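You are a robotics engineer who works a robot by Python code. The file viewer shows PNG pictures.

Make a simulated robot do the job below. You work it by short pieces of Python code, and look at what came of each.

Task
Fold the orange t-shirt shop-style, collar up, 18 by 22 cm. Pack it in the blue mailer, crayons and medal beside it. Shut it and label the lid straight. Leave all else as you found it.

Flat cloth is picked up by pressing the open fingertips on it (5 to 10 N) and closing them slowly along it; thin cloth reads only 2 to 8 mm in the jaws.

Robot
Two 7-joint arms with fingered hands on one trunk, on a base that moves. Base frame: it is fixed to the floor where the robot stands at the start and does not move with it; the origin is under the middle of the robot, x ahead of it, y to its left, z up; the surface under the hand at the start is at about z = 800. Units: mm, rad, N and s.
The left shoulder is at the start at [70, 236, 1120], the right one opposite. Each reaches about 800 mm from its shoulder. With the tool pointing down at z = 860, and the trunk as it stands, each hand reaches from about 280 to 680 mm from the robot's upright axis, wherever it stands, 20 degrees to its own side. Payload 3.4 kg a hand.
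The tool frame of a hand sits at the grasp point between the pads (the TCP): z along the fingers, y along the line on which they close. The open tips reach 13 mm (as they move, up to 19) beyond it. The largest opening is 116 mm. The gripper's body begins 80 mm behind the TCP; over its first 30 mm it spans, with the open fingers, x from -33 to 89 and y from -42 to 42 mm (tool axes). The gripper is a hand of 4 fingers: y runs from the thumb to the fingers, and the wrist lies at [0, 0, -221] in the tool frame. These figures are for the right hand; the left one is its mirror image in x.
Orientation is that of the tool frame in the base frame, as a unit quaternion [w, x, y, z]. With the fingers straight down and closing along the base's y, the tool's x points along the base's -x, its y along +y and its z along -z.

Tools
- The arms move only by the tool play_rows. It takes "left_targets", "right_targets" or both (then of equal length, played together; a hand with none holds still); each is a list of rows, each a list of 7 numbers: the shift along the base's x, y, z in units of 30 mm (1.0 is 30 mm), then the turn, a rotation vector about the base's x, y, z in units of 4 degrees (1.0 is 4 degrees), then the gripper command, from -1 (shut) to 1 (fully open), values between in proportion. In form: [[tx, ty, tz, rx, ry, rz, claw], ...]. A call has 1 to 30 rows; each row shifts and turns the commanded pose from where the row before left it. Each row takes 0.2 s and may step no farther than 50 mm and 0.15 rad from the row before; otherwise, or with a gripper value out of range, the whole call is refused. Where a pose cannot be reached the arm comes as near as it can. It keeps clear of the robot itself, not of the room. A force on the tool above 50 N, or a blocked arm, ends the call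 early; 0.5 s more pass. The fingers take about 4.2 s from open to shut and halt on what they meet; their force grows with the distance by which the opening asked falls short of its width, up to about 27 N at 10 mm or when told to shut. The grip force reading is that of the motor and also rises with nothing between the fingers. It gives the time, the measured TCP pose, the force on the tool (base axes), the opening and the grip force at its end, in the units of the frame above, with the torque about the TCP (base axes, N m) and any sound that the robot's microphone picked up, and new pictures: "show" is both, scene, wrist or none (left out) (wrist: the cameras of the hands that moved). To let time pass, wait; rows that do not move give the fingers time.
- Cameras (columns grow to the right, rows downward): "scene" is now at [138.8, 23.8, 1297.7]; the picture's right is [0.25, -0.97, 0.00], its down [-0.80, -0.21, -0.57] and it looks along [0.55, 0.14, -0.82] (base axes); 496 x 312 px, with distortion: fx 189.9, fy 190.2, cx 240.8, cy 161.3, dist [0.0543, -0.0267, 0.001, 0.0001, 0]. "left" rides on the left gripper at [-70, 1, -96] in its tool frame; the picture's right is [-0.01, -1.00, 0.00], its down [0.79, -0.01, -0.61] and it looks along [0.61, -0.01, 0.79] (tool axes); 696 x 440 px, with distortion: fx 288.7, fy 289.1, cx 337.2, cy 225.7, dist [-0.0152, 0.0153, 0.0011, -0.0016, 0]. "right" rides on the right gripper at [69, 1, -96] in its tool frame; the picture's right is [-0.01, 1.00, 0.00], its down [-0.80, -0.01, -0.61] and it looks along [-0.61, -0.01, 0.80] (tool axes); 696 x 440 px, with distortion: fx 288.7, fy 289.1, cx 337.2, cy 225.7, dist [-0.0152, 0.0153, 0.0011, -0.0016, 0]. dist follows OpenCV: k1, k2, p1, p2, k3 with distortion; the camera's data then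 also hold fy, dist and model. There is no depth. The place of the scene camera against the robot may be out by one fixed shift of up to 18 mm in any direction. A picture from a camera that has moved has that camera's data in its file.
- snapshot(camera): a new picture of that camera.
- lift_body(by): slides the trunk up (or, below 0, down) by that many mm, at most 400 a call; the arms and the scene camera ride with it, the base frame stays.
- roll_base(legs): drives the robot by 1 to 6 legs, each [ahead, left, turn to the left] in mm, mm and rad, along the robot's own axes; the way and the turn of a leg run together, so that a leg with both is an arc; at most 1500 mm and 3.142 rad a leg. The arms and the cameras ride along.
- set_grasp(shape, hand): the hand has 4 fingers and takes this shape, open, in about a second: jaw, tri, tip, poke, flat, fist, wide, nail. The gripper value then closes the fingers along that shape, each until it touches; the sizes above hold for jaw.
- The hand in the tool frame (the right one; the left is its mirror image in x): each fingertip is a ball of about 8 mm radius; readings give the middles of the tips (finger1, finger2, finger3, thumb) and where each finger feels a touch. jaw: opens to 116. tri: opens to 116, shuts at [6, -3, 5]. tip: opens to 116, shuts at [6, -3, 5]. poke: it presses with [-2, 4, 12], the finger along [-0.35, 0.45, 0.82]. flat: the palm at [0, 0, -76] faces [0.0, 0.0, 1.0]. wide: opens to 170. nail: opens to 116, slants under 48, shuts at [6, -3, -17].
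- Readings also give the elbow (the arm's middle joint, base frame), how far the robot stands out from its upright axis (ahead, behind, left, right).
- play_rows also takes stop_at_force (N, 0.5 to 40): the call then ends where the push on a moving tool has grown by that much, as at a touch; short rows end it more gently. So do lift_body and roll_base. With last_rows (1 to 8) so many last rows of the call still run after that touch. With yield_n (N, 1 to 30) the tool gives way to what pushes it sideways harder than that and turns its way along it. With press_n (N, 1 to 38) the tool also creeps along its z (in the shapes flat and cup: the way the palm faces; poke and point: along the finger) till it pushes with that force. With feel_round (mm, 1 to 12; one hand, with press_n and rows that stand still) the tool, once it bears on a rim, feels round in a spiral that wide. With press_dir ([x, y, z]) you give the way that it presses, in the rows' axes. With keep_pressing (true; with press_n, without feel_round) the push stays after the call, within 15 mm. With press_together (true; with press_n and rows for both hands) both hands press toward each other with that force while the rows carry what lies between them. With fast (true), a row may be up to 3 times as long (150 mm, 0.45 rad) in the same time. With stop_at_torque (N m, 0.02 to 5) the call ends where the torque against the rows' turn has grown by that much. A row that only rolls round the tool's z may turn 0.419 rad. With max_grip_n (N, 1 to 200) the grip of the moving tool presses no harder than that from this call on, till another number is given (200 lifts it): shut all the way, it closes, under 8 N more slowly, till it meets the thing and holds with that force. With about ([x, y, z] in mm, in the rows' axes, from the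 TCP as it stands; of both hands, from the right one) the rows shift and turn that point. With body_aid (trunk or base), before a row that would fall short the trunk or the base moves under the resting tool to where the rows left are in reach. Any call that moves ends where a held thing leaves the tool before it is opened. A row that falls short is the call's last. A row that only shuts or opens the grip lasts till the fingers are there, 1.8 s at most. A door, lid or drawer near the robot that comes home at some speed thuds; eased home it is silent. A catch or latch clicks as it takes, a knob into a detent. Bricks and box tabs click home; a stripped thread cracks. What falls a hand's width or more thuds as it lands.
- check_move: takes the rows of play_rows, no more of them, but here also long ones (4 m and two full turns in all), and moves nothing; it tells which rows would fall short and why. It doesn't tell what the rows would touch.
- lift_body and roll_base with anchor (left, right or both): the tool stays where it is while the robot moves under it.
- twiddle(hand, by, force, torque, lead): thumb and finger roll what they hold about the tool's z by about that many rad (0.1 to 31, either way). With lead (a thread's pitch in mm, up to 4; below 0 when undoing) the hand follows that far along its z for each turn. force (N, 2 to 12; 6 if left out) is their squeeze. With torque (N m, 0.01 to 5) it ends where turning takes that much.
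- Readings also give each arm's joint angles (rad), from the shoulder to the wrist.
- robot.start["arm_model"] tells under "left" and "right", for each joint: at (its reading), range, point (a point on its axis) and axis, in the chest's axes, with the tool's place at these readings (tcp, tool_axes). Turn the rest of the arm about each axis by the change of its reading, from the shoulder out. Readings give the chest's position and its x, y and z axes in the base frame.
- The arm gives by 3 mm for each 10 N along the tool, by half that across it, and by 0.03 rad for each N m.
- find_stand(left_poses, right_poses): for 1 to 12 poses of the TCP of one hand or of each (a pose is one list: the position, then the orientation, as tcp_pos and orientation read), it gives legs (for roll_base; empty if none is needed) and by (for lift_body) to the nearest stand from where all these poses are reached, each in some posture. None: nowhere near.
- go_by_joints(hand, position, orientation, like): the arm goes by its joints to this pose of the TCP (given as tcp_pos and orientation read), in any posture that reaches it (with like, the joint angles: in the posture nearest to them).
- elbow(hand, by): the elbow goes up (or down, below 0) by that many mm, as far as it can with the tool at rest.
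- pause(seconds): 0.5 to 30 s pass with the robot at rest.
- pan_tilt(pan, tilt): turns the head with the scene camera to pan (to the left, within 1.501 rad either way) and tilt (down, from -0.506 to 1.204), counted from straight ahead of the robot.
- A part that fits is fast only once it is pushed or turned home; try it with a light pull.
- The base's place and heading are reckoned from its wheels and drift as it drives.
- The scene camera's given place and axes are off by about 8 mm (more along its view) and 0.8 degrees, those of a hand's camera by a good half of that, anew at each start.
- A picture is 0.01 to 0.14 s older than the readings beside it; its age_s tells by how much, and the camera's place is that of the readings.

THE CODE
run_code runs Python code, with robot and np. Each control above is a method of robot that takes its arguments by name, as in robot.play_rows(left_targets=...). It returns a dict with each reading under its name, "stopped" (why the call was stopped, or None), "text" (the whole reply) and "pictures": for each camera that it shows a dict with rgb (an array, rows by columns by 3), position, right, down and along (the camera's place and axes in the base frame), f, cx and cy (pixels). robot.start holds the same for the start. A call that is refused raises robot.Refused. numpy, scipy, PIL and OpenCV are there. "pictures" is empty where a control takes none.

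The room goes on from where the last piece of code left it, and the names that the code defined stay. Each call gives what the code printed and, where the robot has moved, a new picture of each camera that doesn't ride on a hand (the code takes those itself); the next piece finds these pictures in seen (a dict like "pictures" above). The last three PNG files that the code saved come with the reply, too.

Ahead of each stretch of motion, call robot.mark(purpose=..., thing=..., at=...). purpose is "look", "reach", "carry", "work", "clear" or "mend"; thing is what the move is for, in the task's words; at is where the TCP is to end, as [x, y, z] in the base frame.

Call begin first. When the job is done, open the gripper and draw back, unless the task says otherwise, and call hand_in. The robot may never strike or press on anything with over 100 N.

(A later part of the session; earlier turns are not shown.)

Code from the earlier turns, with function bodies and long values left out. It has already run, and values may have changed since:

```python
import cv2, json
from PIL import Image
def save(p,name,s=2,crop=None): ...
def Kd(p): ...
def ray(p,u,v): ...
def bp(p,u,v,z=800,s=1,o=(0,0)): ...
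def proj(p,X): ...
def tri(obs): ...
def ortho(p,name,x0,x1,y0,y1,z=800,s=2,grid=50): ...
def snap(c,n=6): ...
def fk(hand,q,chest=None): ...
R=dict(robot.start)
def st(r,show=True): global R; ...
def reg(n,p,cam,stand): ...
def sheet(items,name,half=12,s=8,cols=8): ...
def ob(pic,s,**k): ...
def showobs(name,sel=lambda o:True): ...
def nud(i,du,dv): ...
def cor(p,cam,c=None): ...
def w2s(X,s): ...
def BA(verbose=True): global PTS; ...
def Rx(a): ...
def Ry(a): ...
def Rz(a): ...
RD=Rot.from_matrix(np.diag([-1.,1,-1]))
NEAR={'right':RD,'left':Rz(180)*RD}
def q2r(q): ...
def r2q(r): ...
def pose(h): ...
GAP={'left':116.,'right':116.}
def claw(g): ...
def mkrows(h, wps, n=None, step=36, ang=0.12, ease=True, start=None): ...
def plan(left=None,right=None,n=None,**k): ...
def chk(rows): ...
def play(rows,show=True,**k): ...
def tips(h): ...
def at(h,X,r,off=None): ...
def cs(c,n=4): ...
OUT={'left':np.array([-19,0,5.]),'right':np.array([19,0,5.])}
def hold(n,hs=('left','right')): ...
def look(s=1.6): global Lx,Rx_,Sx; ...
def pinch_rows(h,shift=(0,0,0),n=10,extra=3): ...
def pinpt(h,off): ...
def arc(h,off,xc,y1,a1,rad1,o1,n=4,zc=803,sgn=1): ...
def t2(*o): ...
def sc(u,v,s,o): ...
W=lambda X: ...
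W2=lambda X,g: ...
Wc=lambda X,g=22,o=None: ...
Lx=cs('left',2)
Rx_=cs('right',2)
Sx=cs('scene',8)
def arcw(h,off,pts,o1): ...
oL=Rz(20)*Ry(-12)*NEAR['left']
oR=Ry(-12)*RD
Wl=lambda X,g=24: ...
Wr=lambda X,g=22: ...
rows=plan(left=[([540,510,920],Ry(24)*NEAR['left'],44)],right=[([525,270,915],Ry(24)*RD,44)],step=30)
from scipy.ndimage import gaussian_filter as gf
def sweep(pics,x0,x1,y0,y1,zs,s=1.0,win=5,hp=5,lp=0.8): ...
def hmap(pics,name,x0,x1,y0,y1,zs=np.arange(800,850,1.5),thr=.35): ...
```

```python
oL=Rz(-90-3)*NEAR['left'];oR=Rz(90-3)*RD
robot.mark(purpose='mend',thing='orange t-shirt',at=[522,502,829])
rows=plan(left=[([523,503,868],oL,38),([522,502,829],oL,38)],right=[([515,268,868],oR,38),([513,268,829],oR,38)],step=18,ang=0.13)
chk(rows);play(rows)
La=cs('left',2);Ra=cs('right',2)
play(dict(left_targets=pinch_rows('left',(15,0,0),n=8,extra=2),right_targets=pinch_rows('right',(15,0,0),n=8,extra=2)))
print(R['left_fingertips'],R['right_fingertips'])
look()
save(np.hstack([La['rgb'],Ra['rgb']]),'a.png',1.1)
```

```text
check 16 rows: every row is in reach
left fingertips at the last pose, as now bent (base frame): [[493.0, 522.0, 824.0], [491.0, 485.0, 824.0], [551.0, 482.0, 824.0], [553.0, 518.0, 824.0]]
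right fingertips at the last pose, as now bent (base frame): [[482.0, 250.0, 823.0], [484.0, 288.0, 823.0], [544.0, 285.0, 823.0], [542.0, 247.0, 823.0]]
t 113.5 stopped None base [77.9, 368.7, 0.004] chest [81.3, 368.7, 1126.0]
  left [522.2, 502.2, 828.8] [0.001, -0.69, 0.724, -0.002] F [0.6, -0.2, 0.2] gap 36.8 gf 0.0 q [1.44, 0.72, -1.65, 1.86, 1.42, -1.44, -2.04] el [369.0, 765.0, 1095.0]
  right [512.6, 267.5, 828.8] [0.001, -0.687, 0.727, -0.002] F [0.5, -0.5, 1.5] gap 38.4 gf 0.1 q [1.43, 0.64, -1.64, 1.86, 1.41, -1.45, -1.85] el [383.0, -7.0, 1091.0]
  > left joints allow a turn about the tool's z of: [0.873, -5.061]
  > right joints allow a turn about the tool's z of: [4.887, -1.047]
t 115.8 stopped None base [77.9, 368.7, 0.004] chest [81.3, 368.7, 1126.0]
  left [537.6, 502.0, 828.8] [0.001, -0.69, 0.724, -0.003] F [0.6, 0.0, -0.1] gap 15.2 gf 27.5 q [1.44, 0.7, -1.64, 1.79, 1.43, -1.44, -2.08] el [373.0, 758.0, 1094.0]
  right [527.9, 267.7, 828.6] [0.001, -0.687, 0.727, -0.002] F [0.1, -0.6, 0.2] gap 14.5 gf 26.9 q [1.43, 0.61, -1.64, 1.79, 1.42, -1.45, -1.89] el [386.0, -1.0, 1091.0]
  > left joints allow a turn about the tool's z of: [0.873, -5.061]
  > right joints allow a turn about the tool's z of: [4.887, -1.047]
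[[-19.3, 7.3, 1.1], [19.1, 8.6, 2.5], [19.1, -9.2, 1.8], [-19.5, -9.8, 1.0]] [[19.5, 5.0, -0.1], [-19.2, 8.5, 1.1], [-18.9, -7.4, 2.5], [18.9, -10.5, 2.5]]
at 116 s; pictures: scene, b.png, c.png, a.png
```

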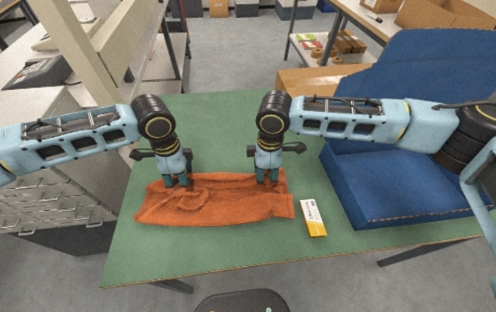

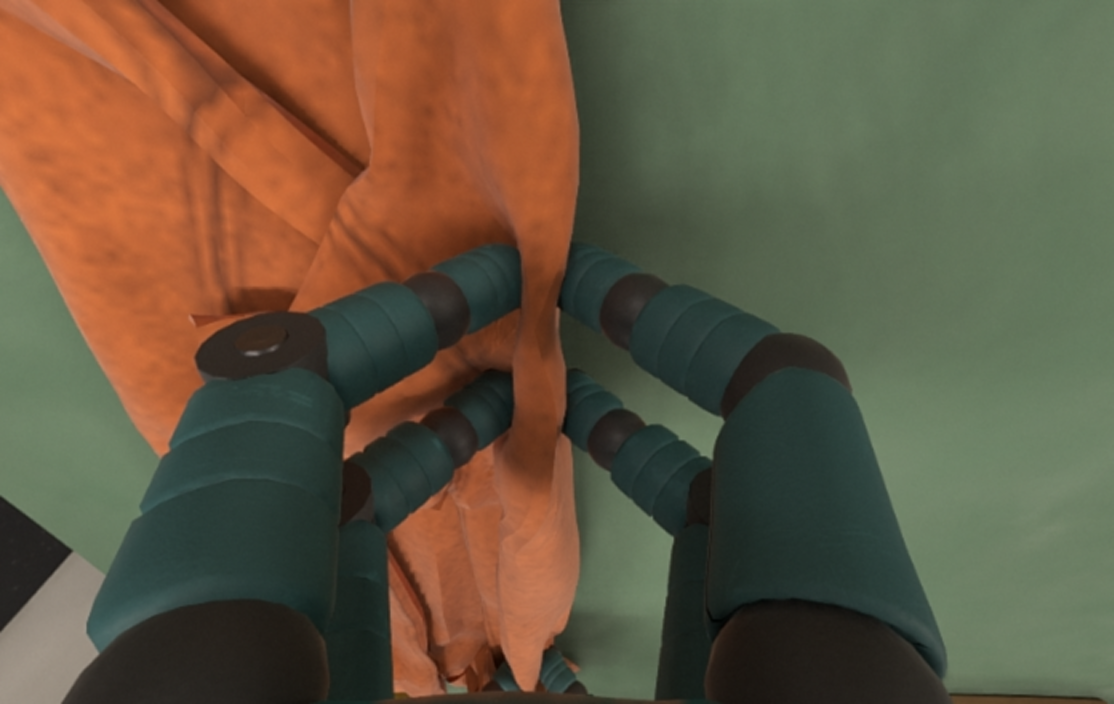

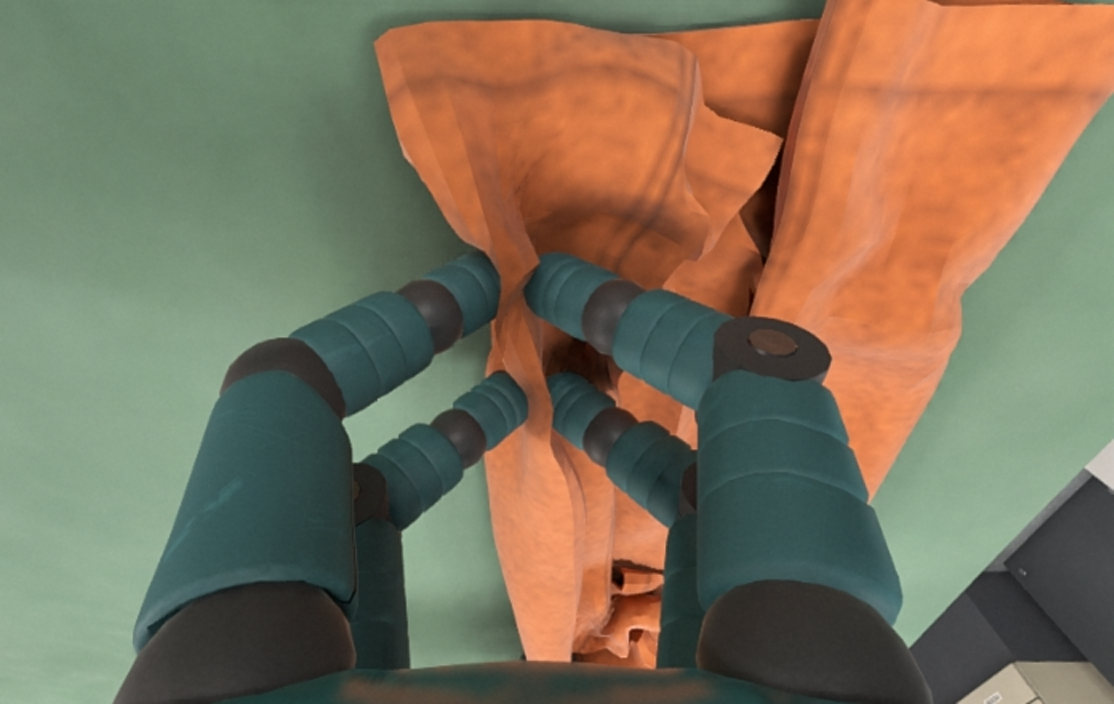

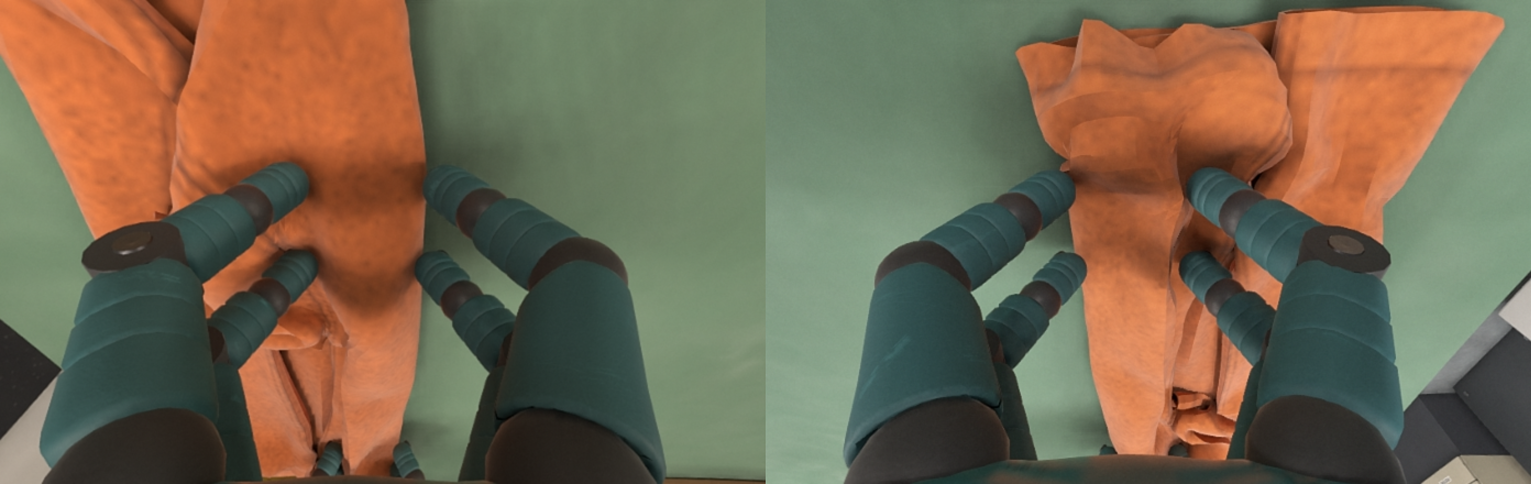

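```python
TIP={'left':np.array([0,0,5.]),'right':np.array([0,0,5.])}
wl=arcw('left',TIP,[[545,502,843],[560,503,848],[574,504,838]],Ry(15)*oL)
wr=arcw('right',TIP,[[535,266,843],[550,264,848],[563,262,838]],Ry(15)*oR)
robot.mark(purpose='mend',thing='orange t-shirt',at=list(wl[-1][0]))
rows=plan(left=wl,right=wr,step=9);chk(rows);play(rows)
look(2)
ortho(Sx,'a.png',330,660,150,680,s=2.6,z=812)
```

```text
check 8 rows: every row is in reach
left fingertips at the last pose, as now bent (base frame): [[568.0, 523.0, 844.0], [565.0, 486.0, 844.0], [583.0, 484.0, 839.0], [585.0, 522.0, 838.0]]
right fingertips at the last pose, as now bent (base frame): [[558.0, 243.0, 844.0], [557.0, 281.0, 843.0], [572.0, 280.0, 838.0], [572.0, 242.0, 838.0]]
t 118.2 stopped None base [77.9, 368.7, 0.004] chest [81.9, 368.8, 1126.2]
  left [575.3, 504.1, 842.8] [-0.092, -0.683, 0.719, 0.089] F [0.5, 0.7, 0.9] gap 15.0 gf 27.4 q [1.44, 0.48, -1.59, 1.29, 1.66, -1.64, -2.37] el [402.0, 705.0, 1093.0]
  right [564.8, 262.4, 842.5] [-0.093, -0.682, 0.72, 0.09] F [0.1, -0.4, 0.9] gap 14.5 gf 26.6 q [1.44, 0.43, -1.6, 1.32, 1.68, -1.62, -2.2] el [407.0, 44.0, 1093.0]
  > left joints allow a turn about the tool's z of: [0.524, -5.411]
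  > right joints allow a turn about the tool's z of: [5.236, -0.698]
at 118 s; pictures: scene, b.png, c.png, a.png
```

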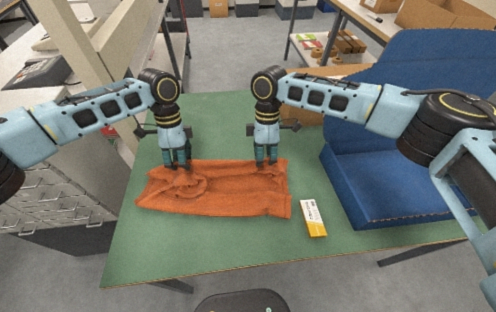

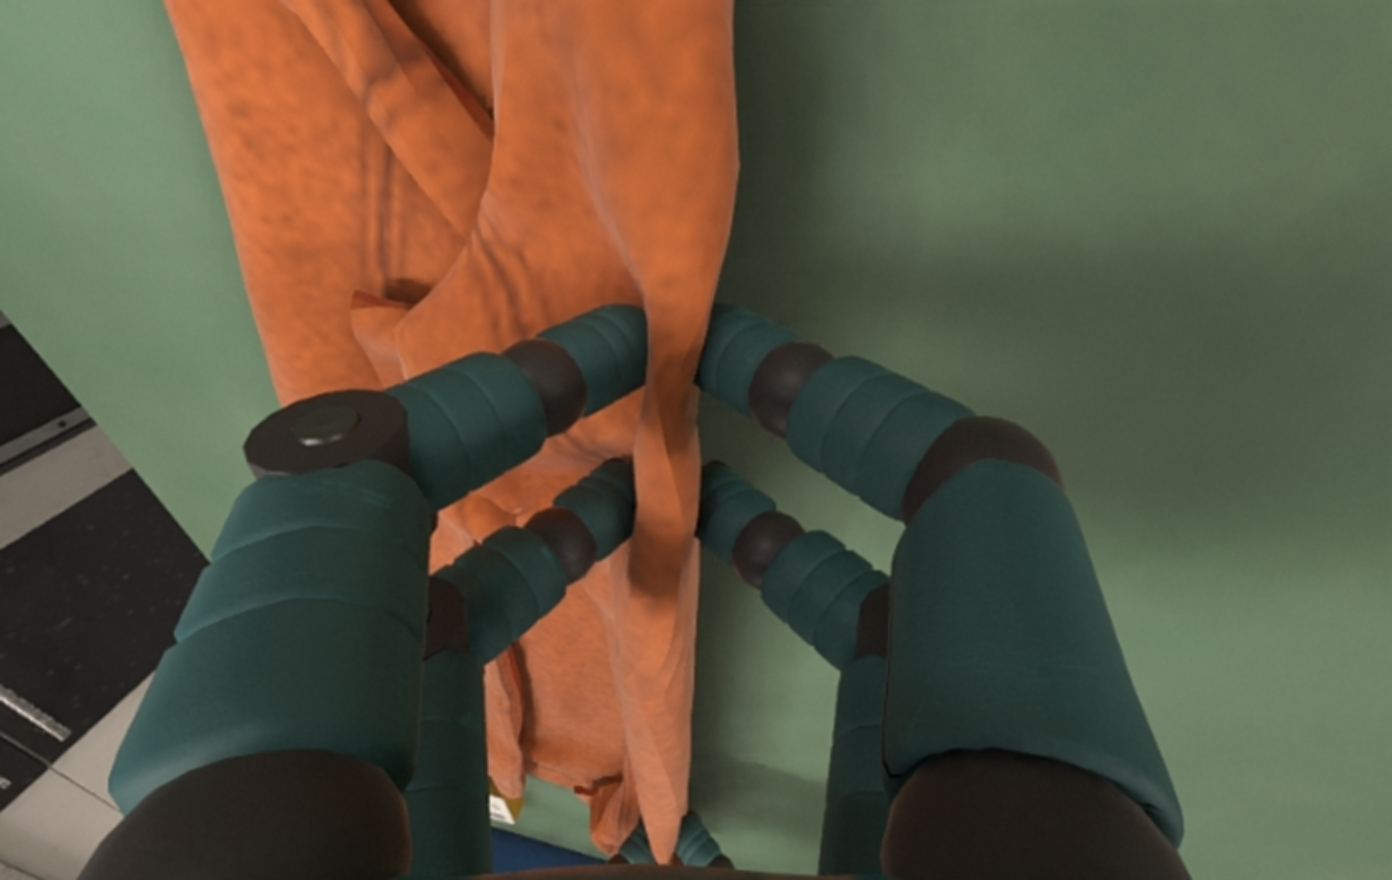

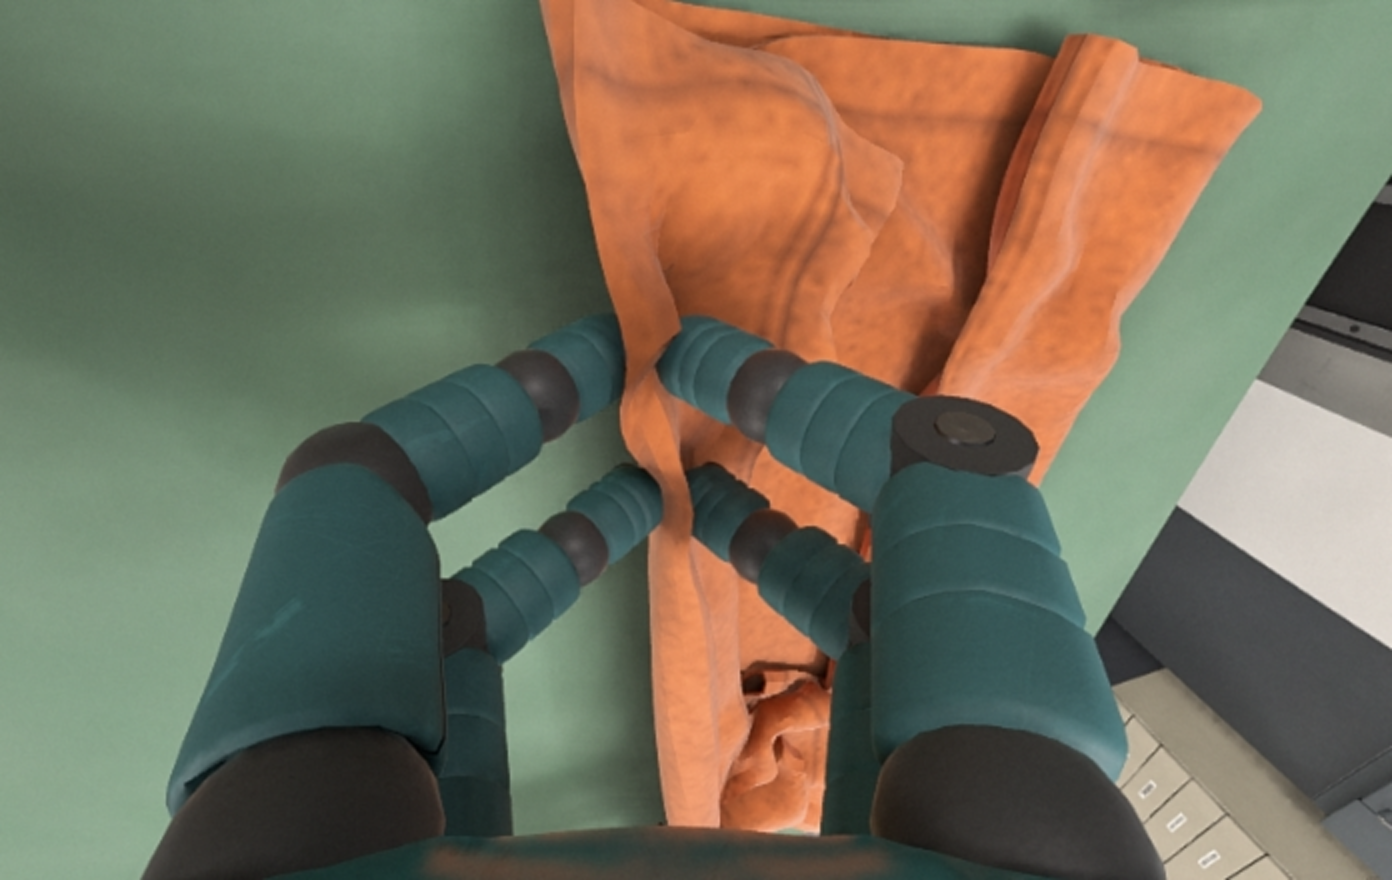

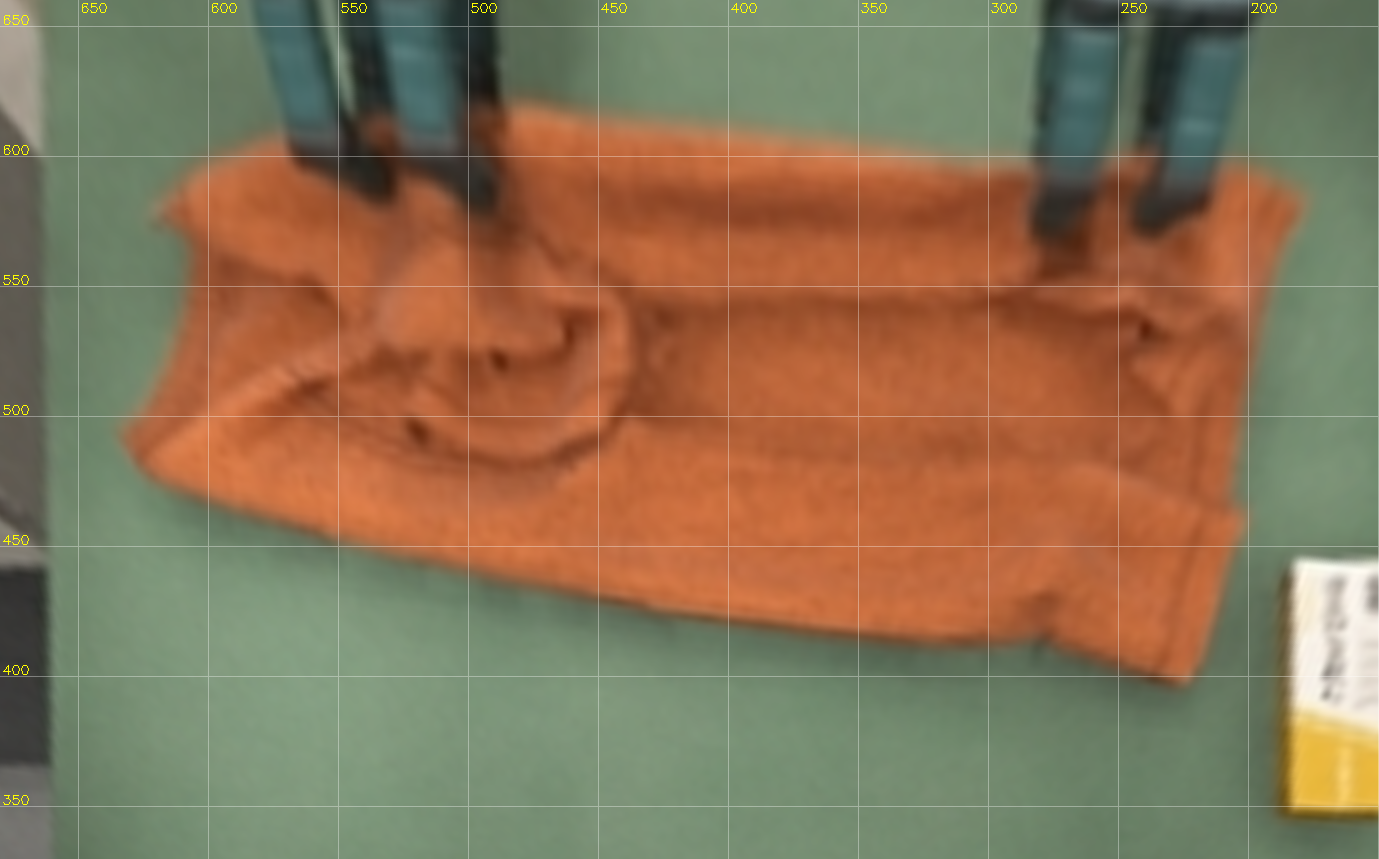

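```python
o1=Ry(28)*oL;o2=Ry(28)*oR
robot.mark(purpose='mend',thing='orange t-shirt',at=[584,504,832])
GAP['left']=GAP['right']=0
play(plan(left=[(at('left',[582,504,825],o1,TIP['left']),o1,0)],right=[(at('right',[569,262,825],o2,TIP['right']),o2,0)],n=4),False)
play(plan(left=[(at('left',[584,504,826],o1,TIP['left']),o1,14),(at('left',[587,504,832],o1,TIP['left']),o1,32)],
          right=[(at('right',[571,262,826],o2,TIP['right']),o2,14),(at('right',[574,262,832],o2,TIP['right']),o2,32)],n=6,ease=False),False)
rows=plan(left=[([596,504,868],Ry(22)*oL,32),([545,500,920],Ry(20)*NEAR['left'],36)],right=[([583,262,868],Ry(22)*oR,32),([530,262,915],Ry(20)*RD,36)],step=24,ang=.13)
chk(rows);play(rows)
look(2)
H,Q=hmap([Lx,Rx_,Sx],'a.png',380,630,170,650)
```

```text
check 15 rows: every row is in reach
left fingertips at the last pose, as now bent (base frame): [[526.0, 476.0, 922.0], [561.0, 476.0, 909.0], [561.0, 524.0, 909.0], [526.0, 524.0, 922.0]]
right fingertips at the last pose, as now bent (base frame): [[510.0, 286.0, 917.0], [546.0, 286.0, 904.0], [546.0, 238.0, 904.0], [510.0, 238.0, 917.0]]
t 126.3 stopped None base [77.9, 368.7, 0.004] chest [82.0, 368.7, 1130.9]
  left [545.2, 500.7, 920.5] [-0.001, 0.985, -0.001, -0.175] F [0.6, 0.7, 0.5] gap 34.0 gf 0.1 q [1.61, 0.51, -1.63, 1.38, 1.88, -1.76, -0.68] el [400.0, 714.0, 1139.0]
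  right [529.4, 261.4, 915.4] [-0.175, 0.002, 0.985, 0.0] F [-0.2, -0.9, 0.2] gap 34.0 gf 0.1 q [1.58, 0.49, -1.6, 1.45, 1.87, -1.74, -0.59] el [403.0, 29.0, 1133.0]
  > left joints allow a turn about the tool's z of: [2.269, -4.014]
  > right joints allow a turn about the tool's z of: [4.014, -2.443]
at 126 s; pictures: scene, b.png, c.png, a.png
```

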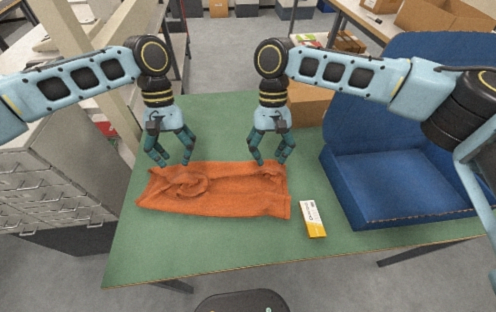

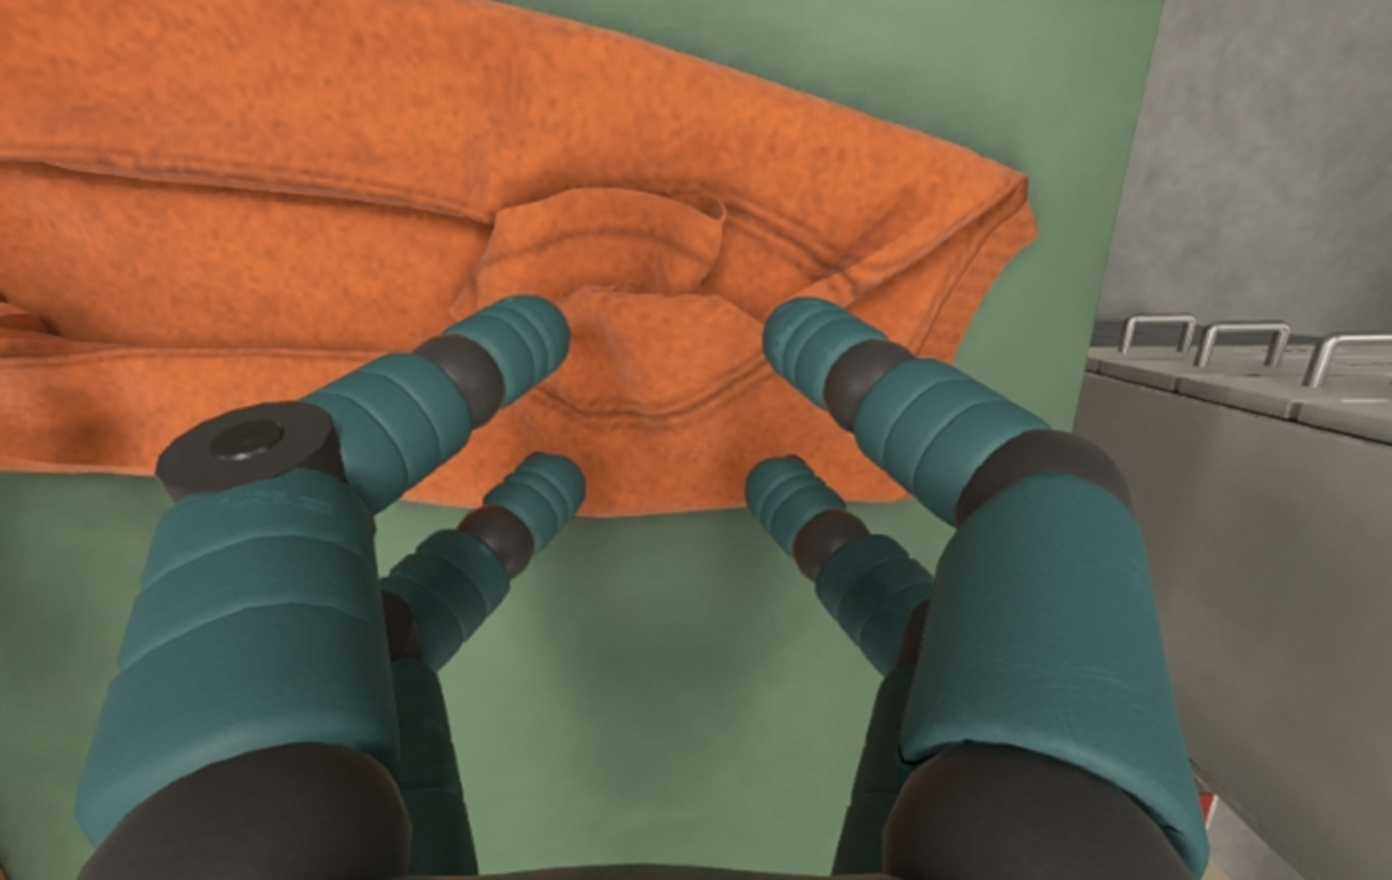

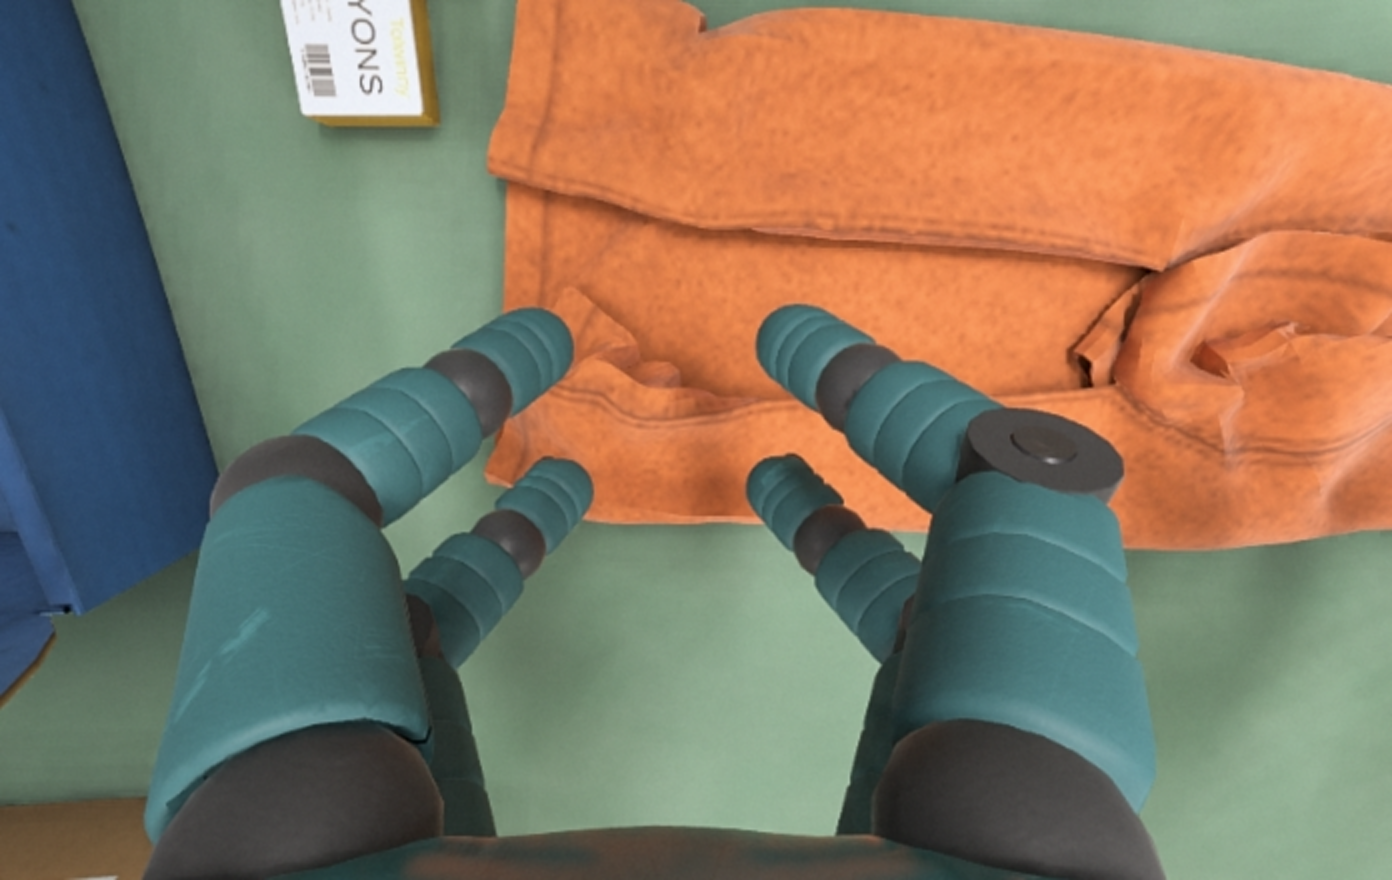

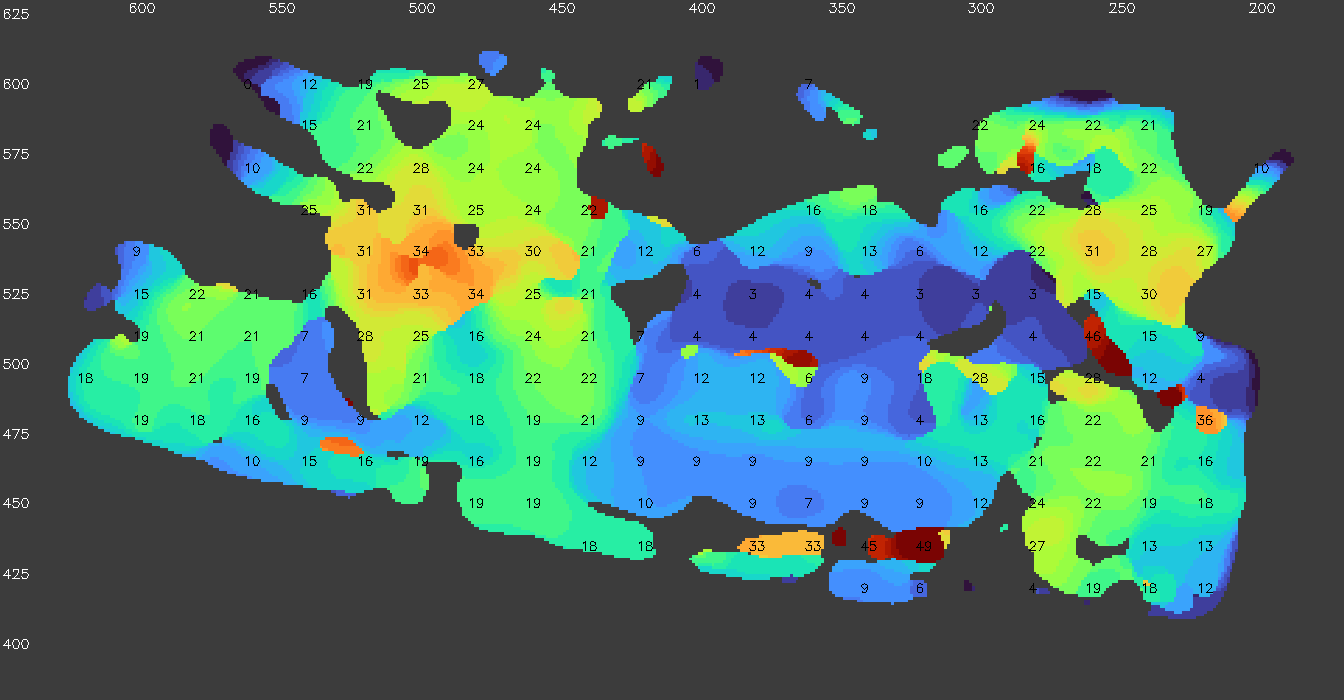

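```python
ortho(Sx,'a.png',360,660,150,680,s=2.6,z=812)
A=ortho(Lx,None,440,620,400,620,z=824,s=3.4,grid=0);B=ortho(Rx_,None,440,620,400,560,z=824,s=3.4,grid=0)
def enh(im):
    lab=cv2.cvtColor(im,cv2.COLOR_RGB2LAB);lab[...,0]=cv2.createCLAHE(2.5,(3,3)).apply(lab[...,0]);return cv2.cvtColor(lab,cv2.COLOR_LAB2RGB)
def ticks(im,x1,y1,s,g=20):
    im=im.copy()
    for x in range(int(x1)//g*g,int(x1-im.shape[0]/s),-g): cv2.putText(im,str(x),(2,int((x1-x)*s)+4),0,.45,(255,255,255),1)
    for y in range(int(y1)//g*g,int(y1-im.shape[1]/s),-g): cv2.putText(im,str(y),(int((y1-y)*s)-12,12),0,.45,(255,255,255),1)
    return im
Image.fromarray(np.hstack([ticks(enh(A),620,620,3.4),ticks(enh(B),620,560,3.4)])).save('b.png')
A=ortho(Rx_,None,400,610,170,340,z=820,s=3.6,grid=0);B=ortho(Sx,None,400,610,170,340,z=820,s=3.6,grid=0)
Image.fromarray(np.hstack([ticks(enh(A),610,340,3.6),ticks(enh(B),610,340,3.6)])).save('c.png')
```

```text
at 126 s; pictures: a.png, b.png, c.png
```

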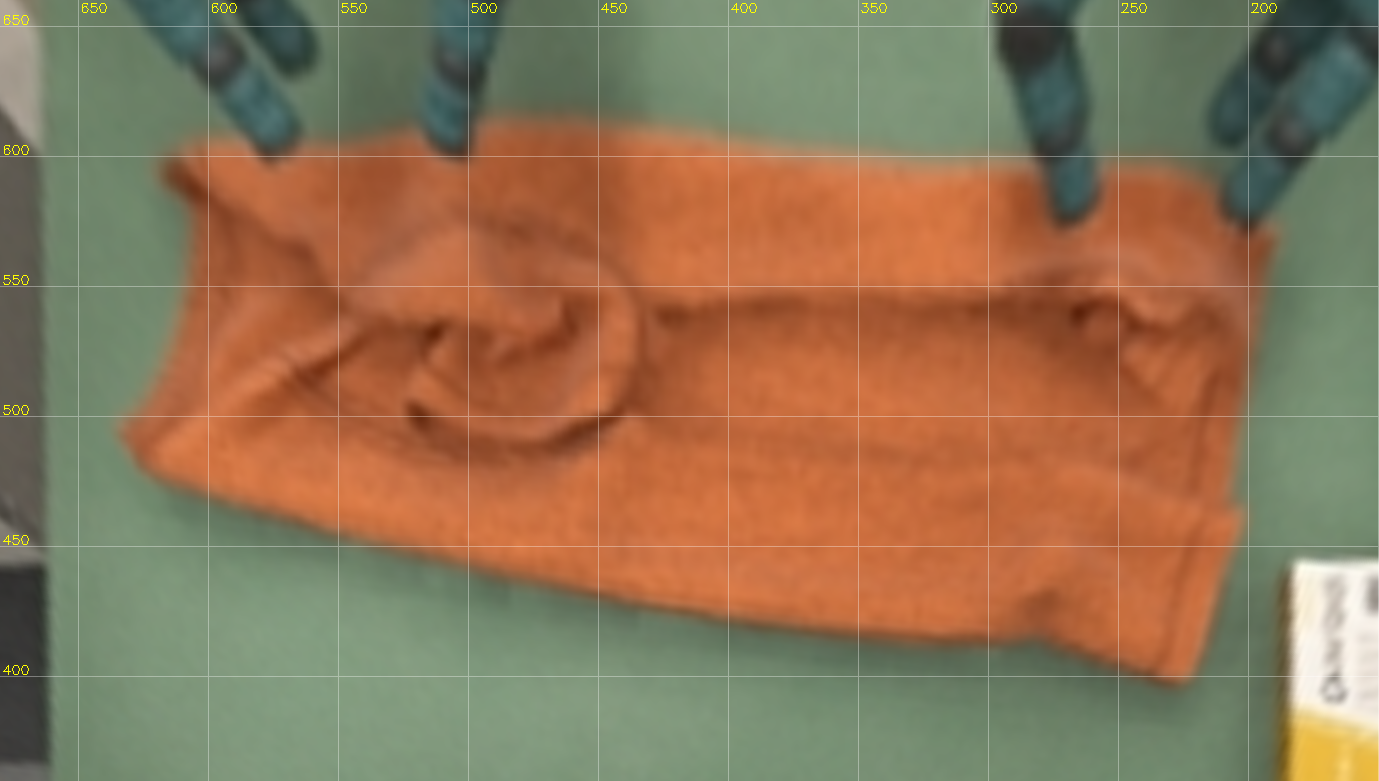

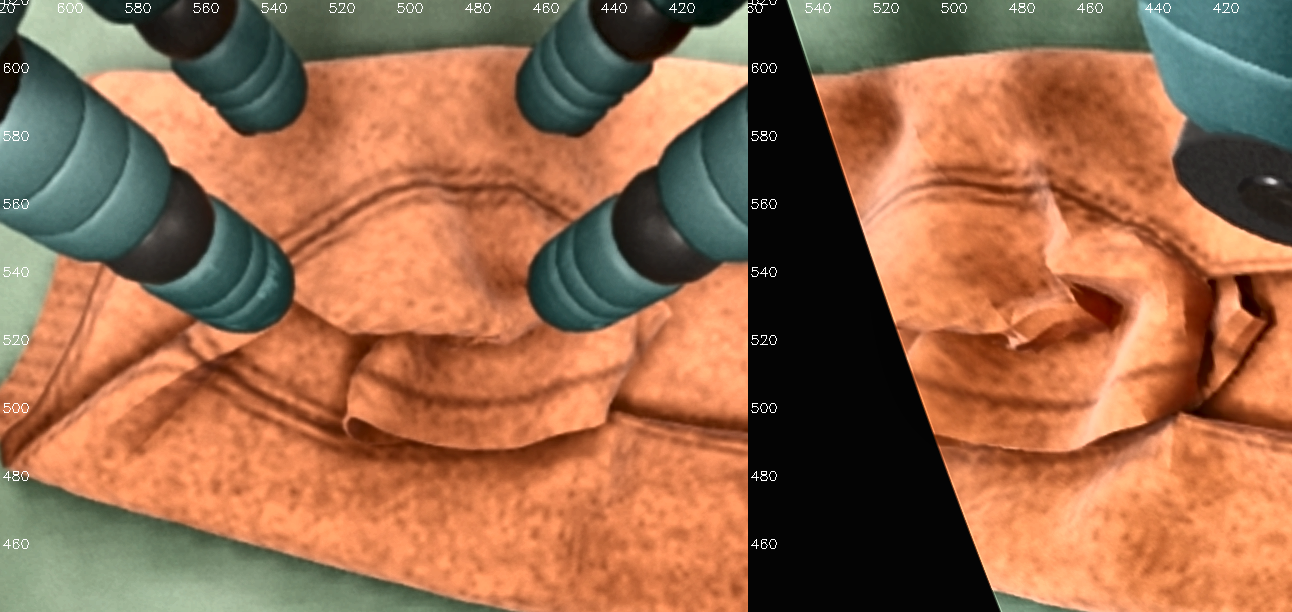

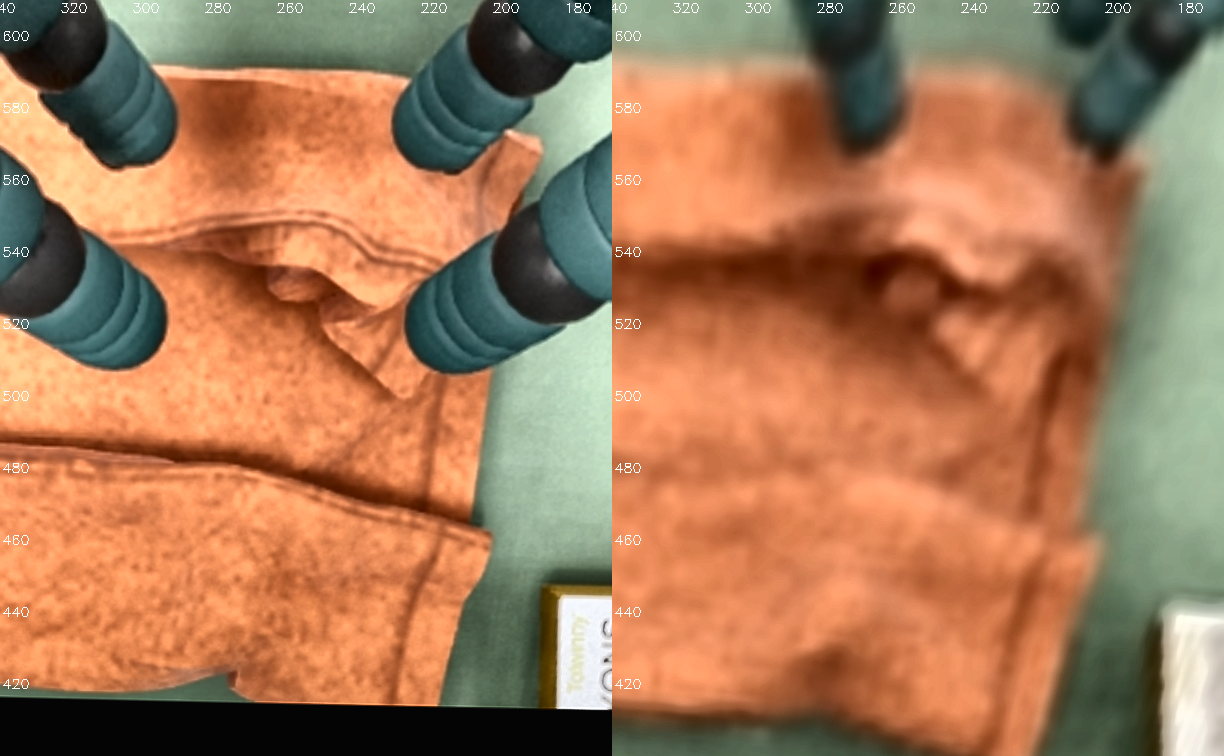

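```python
oL=Rz(-98)*NEAR['left'];oR=Rz(-9)*Rx(18)*Rz(90)*RD
robot.mark(purpose='mend',thing='orange t-shirt',at=[537,549,820])
rows=plan(left=[([537,549,868],oL,60),([537,549,828],oL,60)],
          right=[(at('right',[490,223,865],oR,OUT['right']),oR,96),(at('right',[490,223,820],oR,OUT['right']),oR,96)],step=18,ang=.13)
chk(rows);play(rows,False)
play(hold(6),press_n=4,press_dir=[0,0,-1])
for h in ('left','right'): print(tips(h))
look()
ortho(Sx,'a.png',360,660,150,680,s=2.6,z=812)
```

```text
check 17 rows: every row is in reach
left fingertips at the last pose, as now bent (base frame): [[514.0, 571.0, 823.0], [508.0, 533.0, 823.0], [560.0, 526.0, 823.0], [565.0, 564.0, 822.0]]
right fingertips at the last pose, as now bent (base frame): [[464.0, 227.0, 820.0], [470.0, 263.0, 832.0], [520.0, 255.0, 832.0], [516.0, 219.0, 820.0]]
t 132.4 stopped None base [77.9, 368.7, 0.004] chest [81.1, 368.5, 1126.8]
  left [537.2, 548.7, 820.2] [-0.002, -0.656, 0.755, 0.002] F [0.5, -0.2, -0.5] gap 59.6 gf 0.1 q [1.46, 0.82, -1.69, 1.82, 1.44, -1.4, -2.27] el [353.0, 786.0, 1100.0]
  right [493.1, 239.7, 826.8] [0.117, -0.641, 0.752, 0.102] F [-0.2, -0.5, 0.7] gap 97.1 gf 0.1 q [1.33, 1.0, -1.6, 2.07, 1.46, -1.14, -1.92] el [317.0, -81.0, 1086.0]
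  > left joints allow a turn about the tool's z of: [0.698, -5.236]
  > right joints allow a turn about the tool's z of: [4.887, -1.047]
[[502.3 573.3 815.2]
 [498.4 535.  815.6]
 [571.6 524.3 815.1]
 [577.4 562.1 815. ]]
[[434.9 231.8 815.9]
 [441.7 268.3 828.6]
 [552.4 249.8 828. ]
 [545.3 215.1 816.1]]
at 132 s; pictures: scene, b.png, c.png, a.png
```

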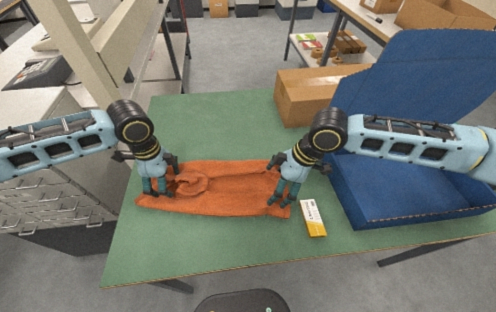

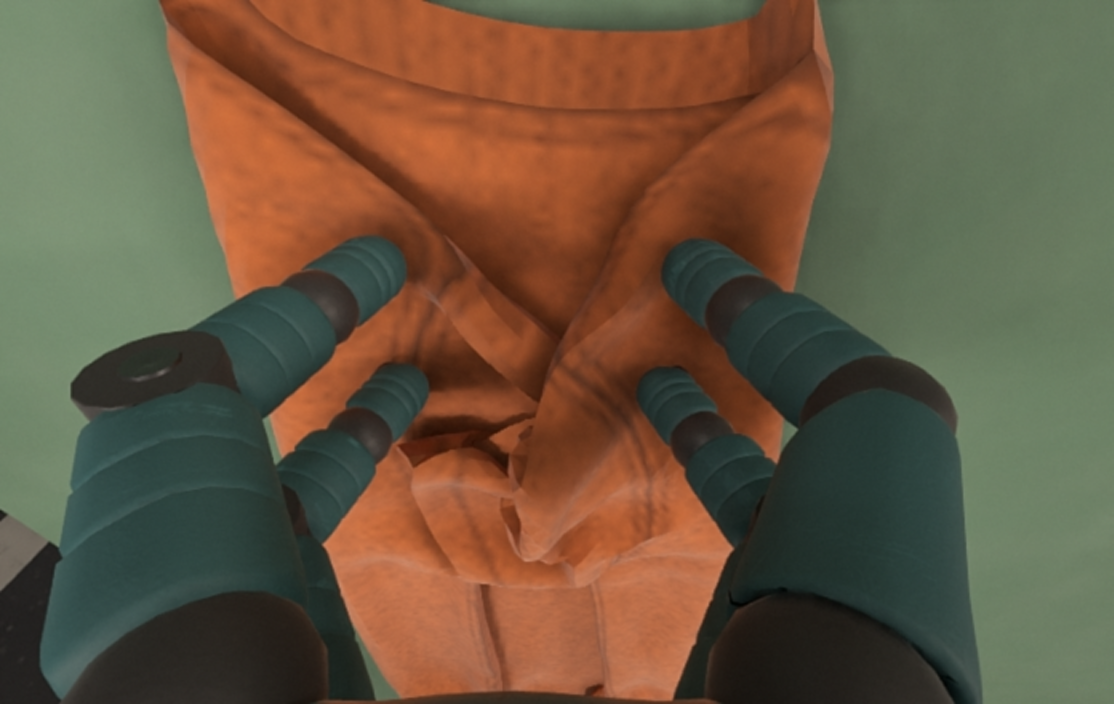

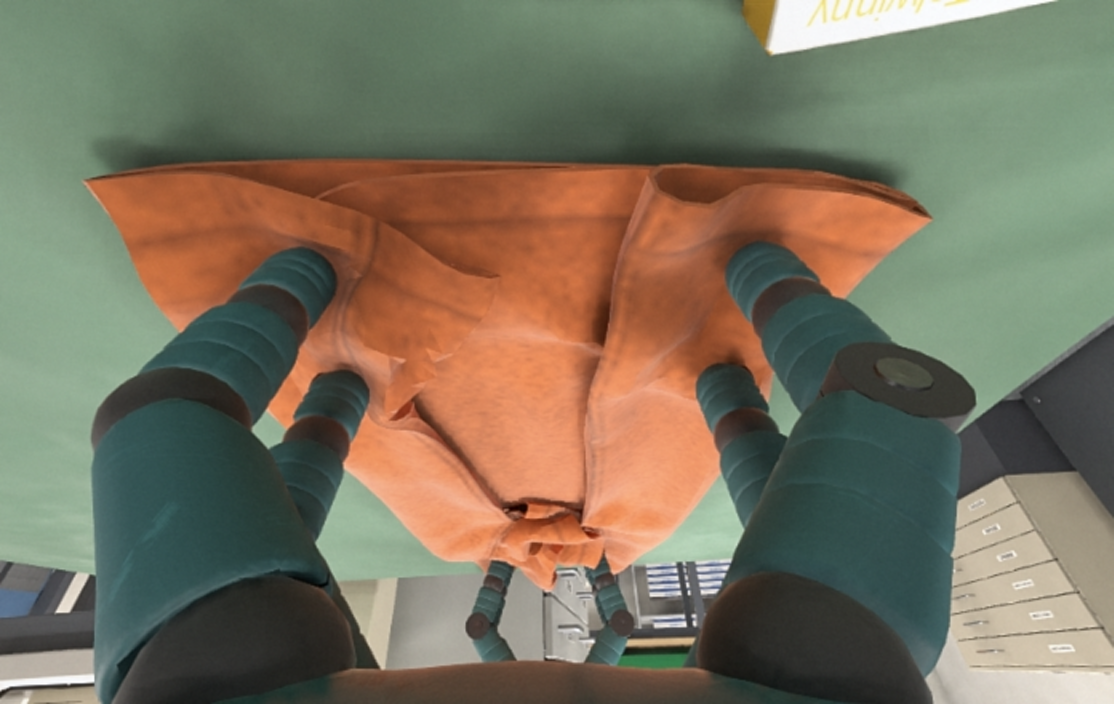

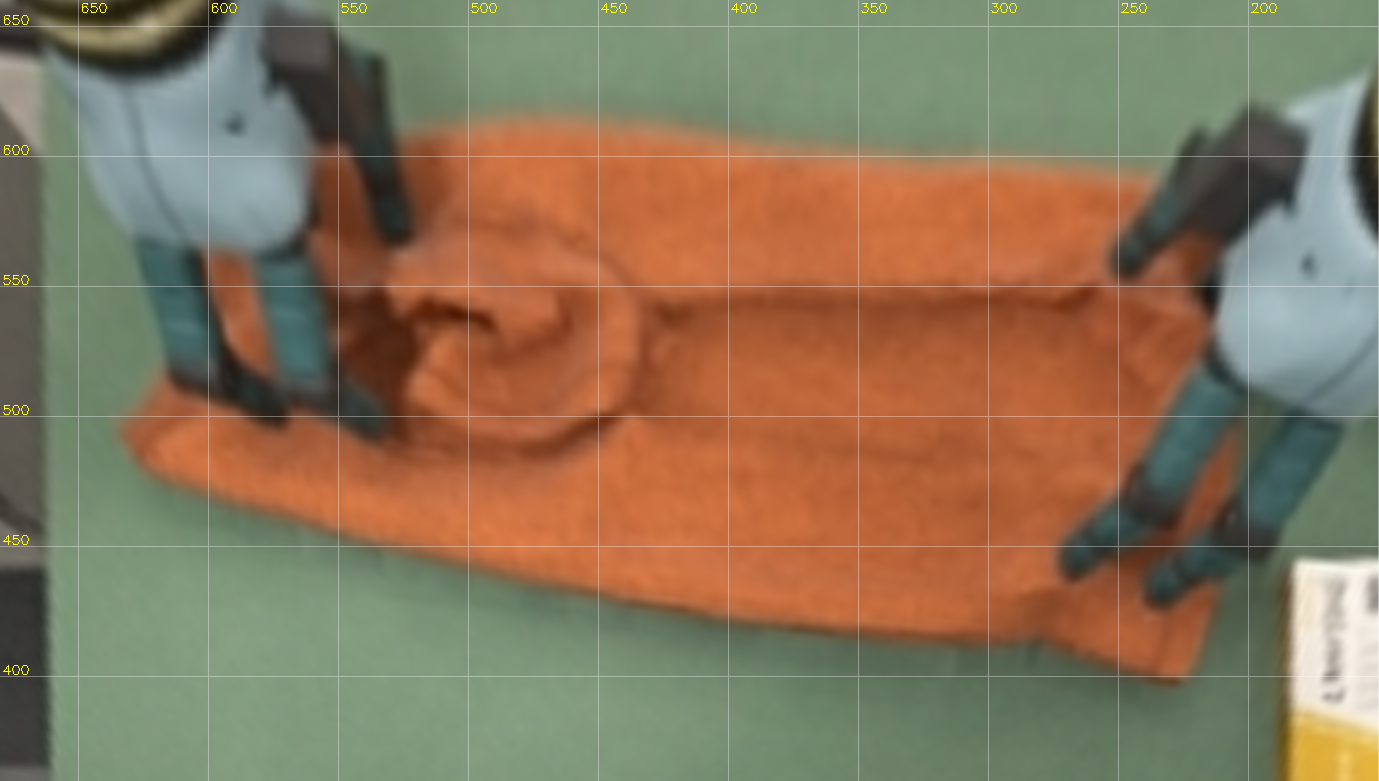

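```python
play(hold(5,['right']),False,press_n=7,press_dir=[0,0,-1],keep_pressing=True);print(tips('right'),R['right_force'])
play(hold(3,['left']),False,press_n=3,press_dir=[0,0,-1]);print(tips('left'),R['left_force'])
a=np.array([.136,.991,0])
rows={'left_targets':[[*(a*20/30/6),0,0,0,claw(60)]]*6}
play(rows,False,press_n=3,press_dir=[0,0,-1]);print(tips('left'),R['left_force'],R['right_force'])
Sa=cs('scene',5);ortho(Sa,'b.png',360,660,150,680,s=2.6,z=812)
rows={'left_targets':[[0,0,0,0,0,0,claw(60+(i+1)*6.5)] for i in range(8)]}
play(rows,press_n=2.5,press_dir=[0,0,-1]);print(tips('left'))
Sx=cs('scene',6);Lx=cs('left',2);Rx_=cs('right',2)
save(np.hstack([Lx['rgb'],Rx_['rgb']]),'c.png',1.1)
ortho(Sx,'a.png',360,660,150,680,s=2.6,z=812)
```

```text
[[436.1 232.1 811.4]
 [441.8 268.4 822.8]
 [552.5 249.9 822.3]
 [545.4 215.2 810.3]] [-0.2, -0.9, 5.5]
[[501.8 573.5 812.4]
 [497.9 535.2 812.8]
 [571.1 524.5 812.5]
 [577.  562.3 812.4]] [0.7, -0.1, 1.4]
[[504.3 591.9 811.8]
 [499.6 554.5 812. ]
 [574.9 543.1 812. ]
 [579.5 580.5 811.7]] [0.4, -2.7, 2.8] [-0.1, -0.4, 6.8]
t 139.3 stopped None base [77.9, 368.7, 0.004] chest [79.7, 368.5, 1126.9]
  left [540.2, 568.5, 816.4] [-0.001, -0.656, 0.755, 0.001] F [0.4, 0.4, 7.3] gap 113.2 gf 6.5 q [1.44, 0.87, -1.69, 1.8, 1.44, -1.38, -2.33] el [344.0, 795.0, 1099.0]
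  right [493.3, 239.8, 821.2] [0.117, -0.641, 0.752, 0.102] F [0.7, -0.9, 6.7] gap 97.3 gf 0.1 q [1.32, 0.99, -1.6, 2.05, 1.45, -1.13, -1.93] el [318.0, -79.0, 1083.0]
  > left joints allow a turn about the tool's z of: [0.698, -5.411]
[[481.8 595.4 810.5]
 [481.  557.9 811.2]
 [599.4 540.6 809.5]
 [604.4 578.3 811.1]]
at 140 s; pictures: scene, b.png, c.png, a.png
```

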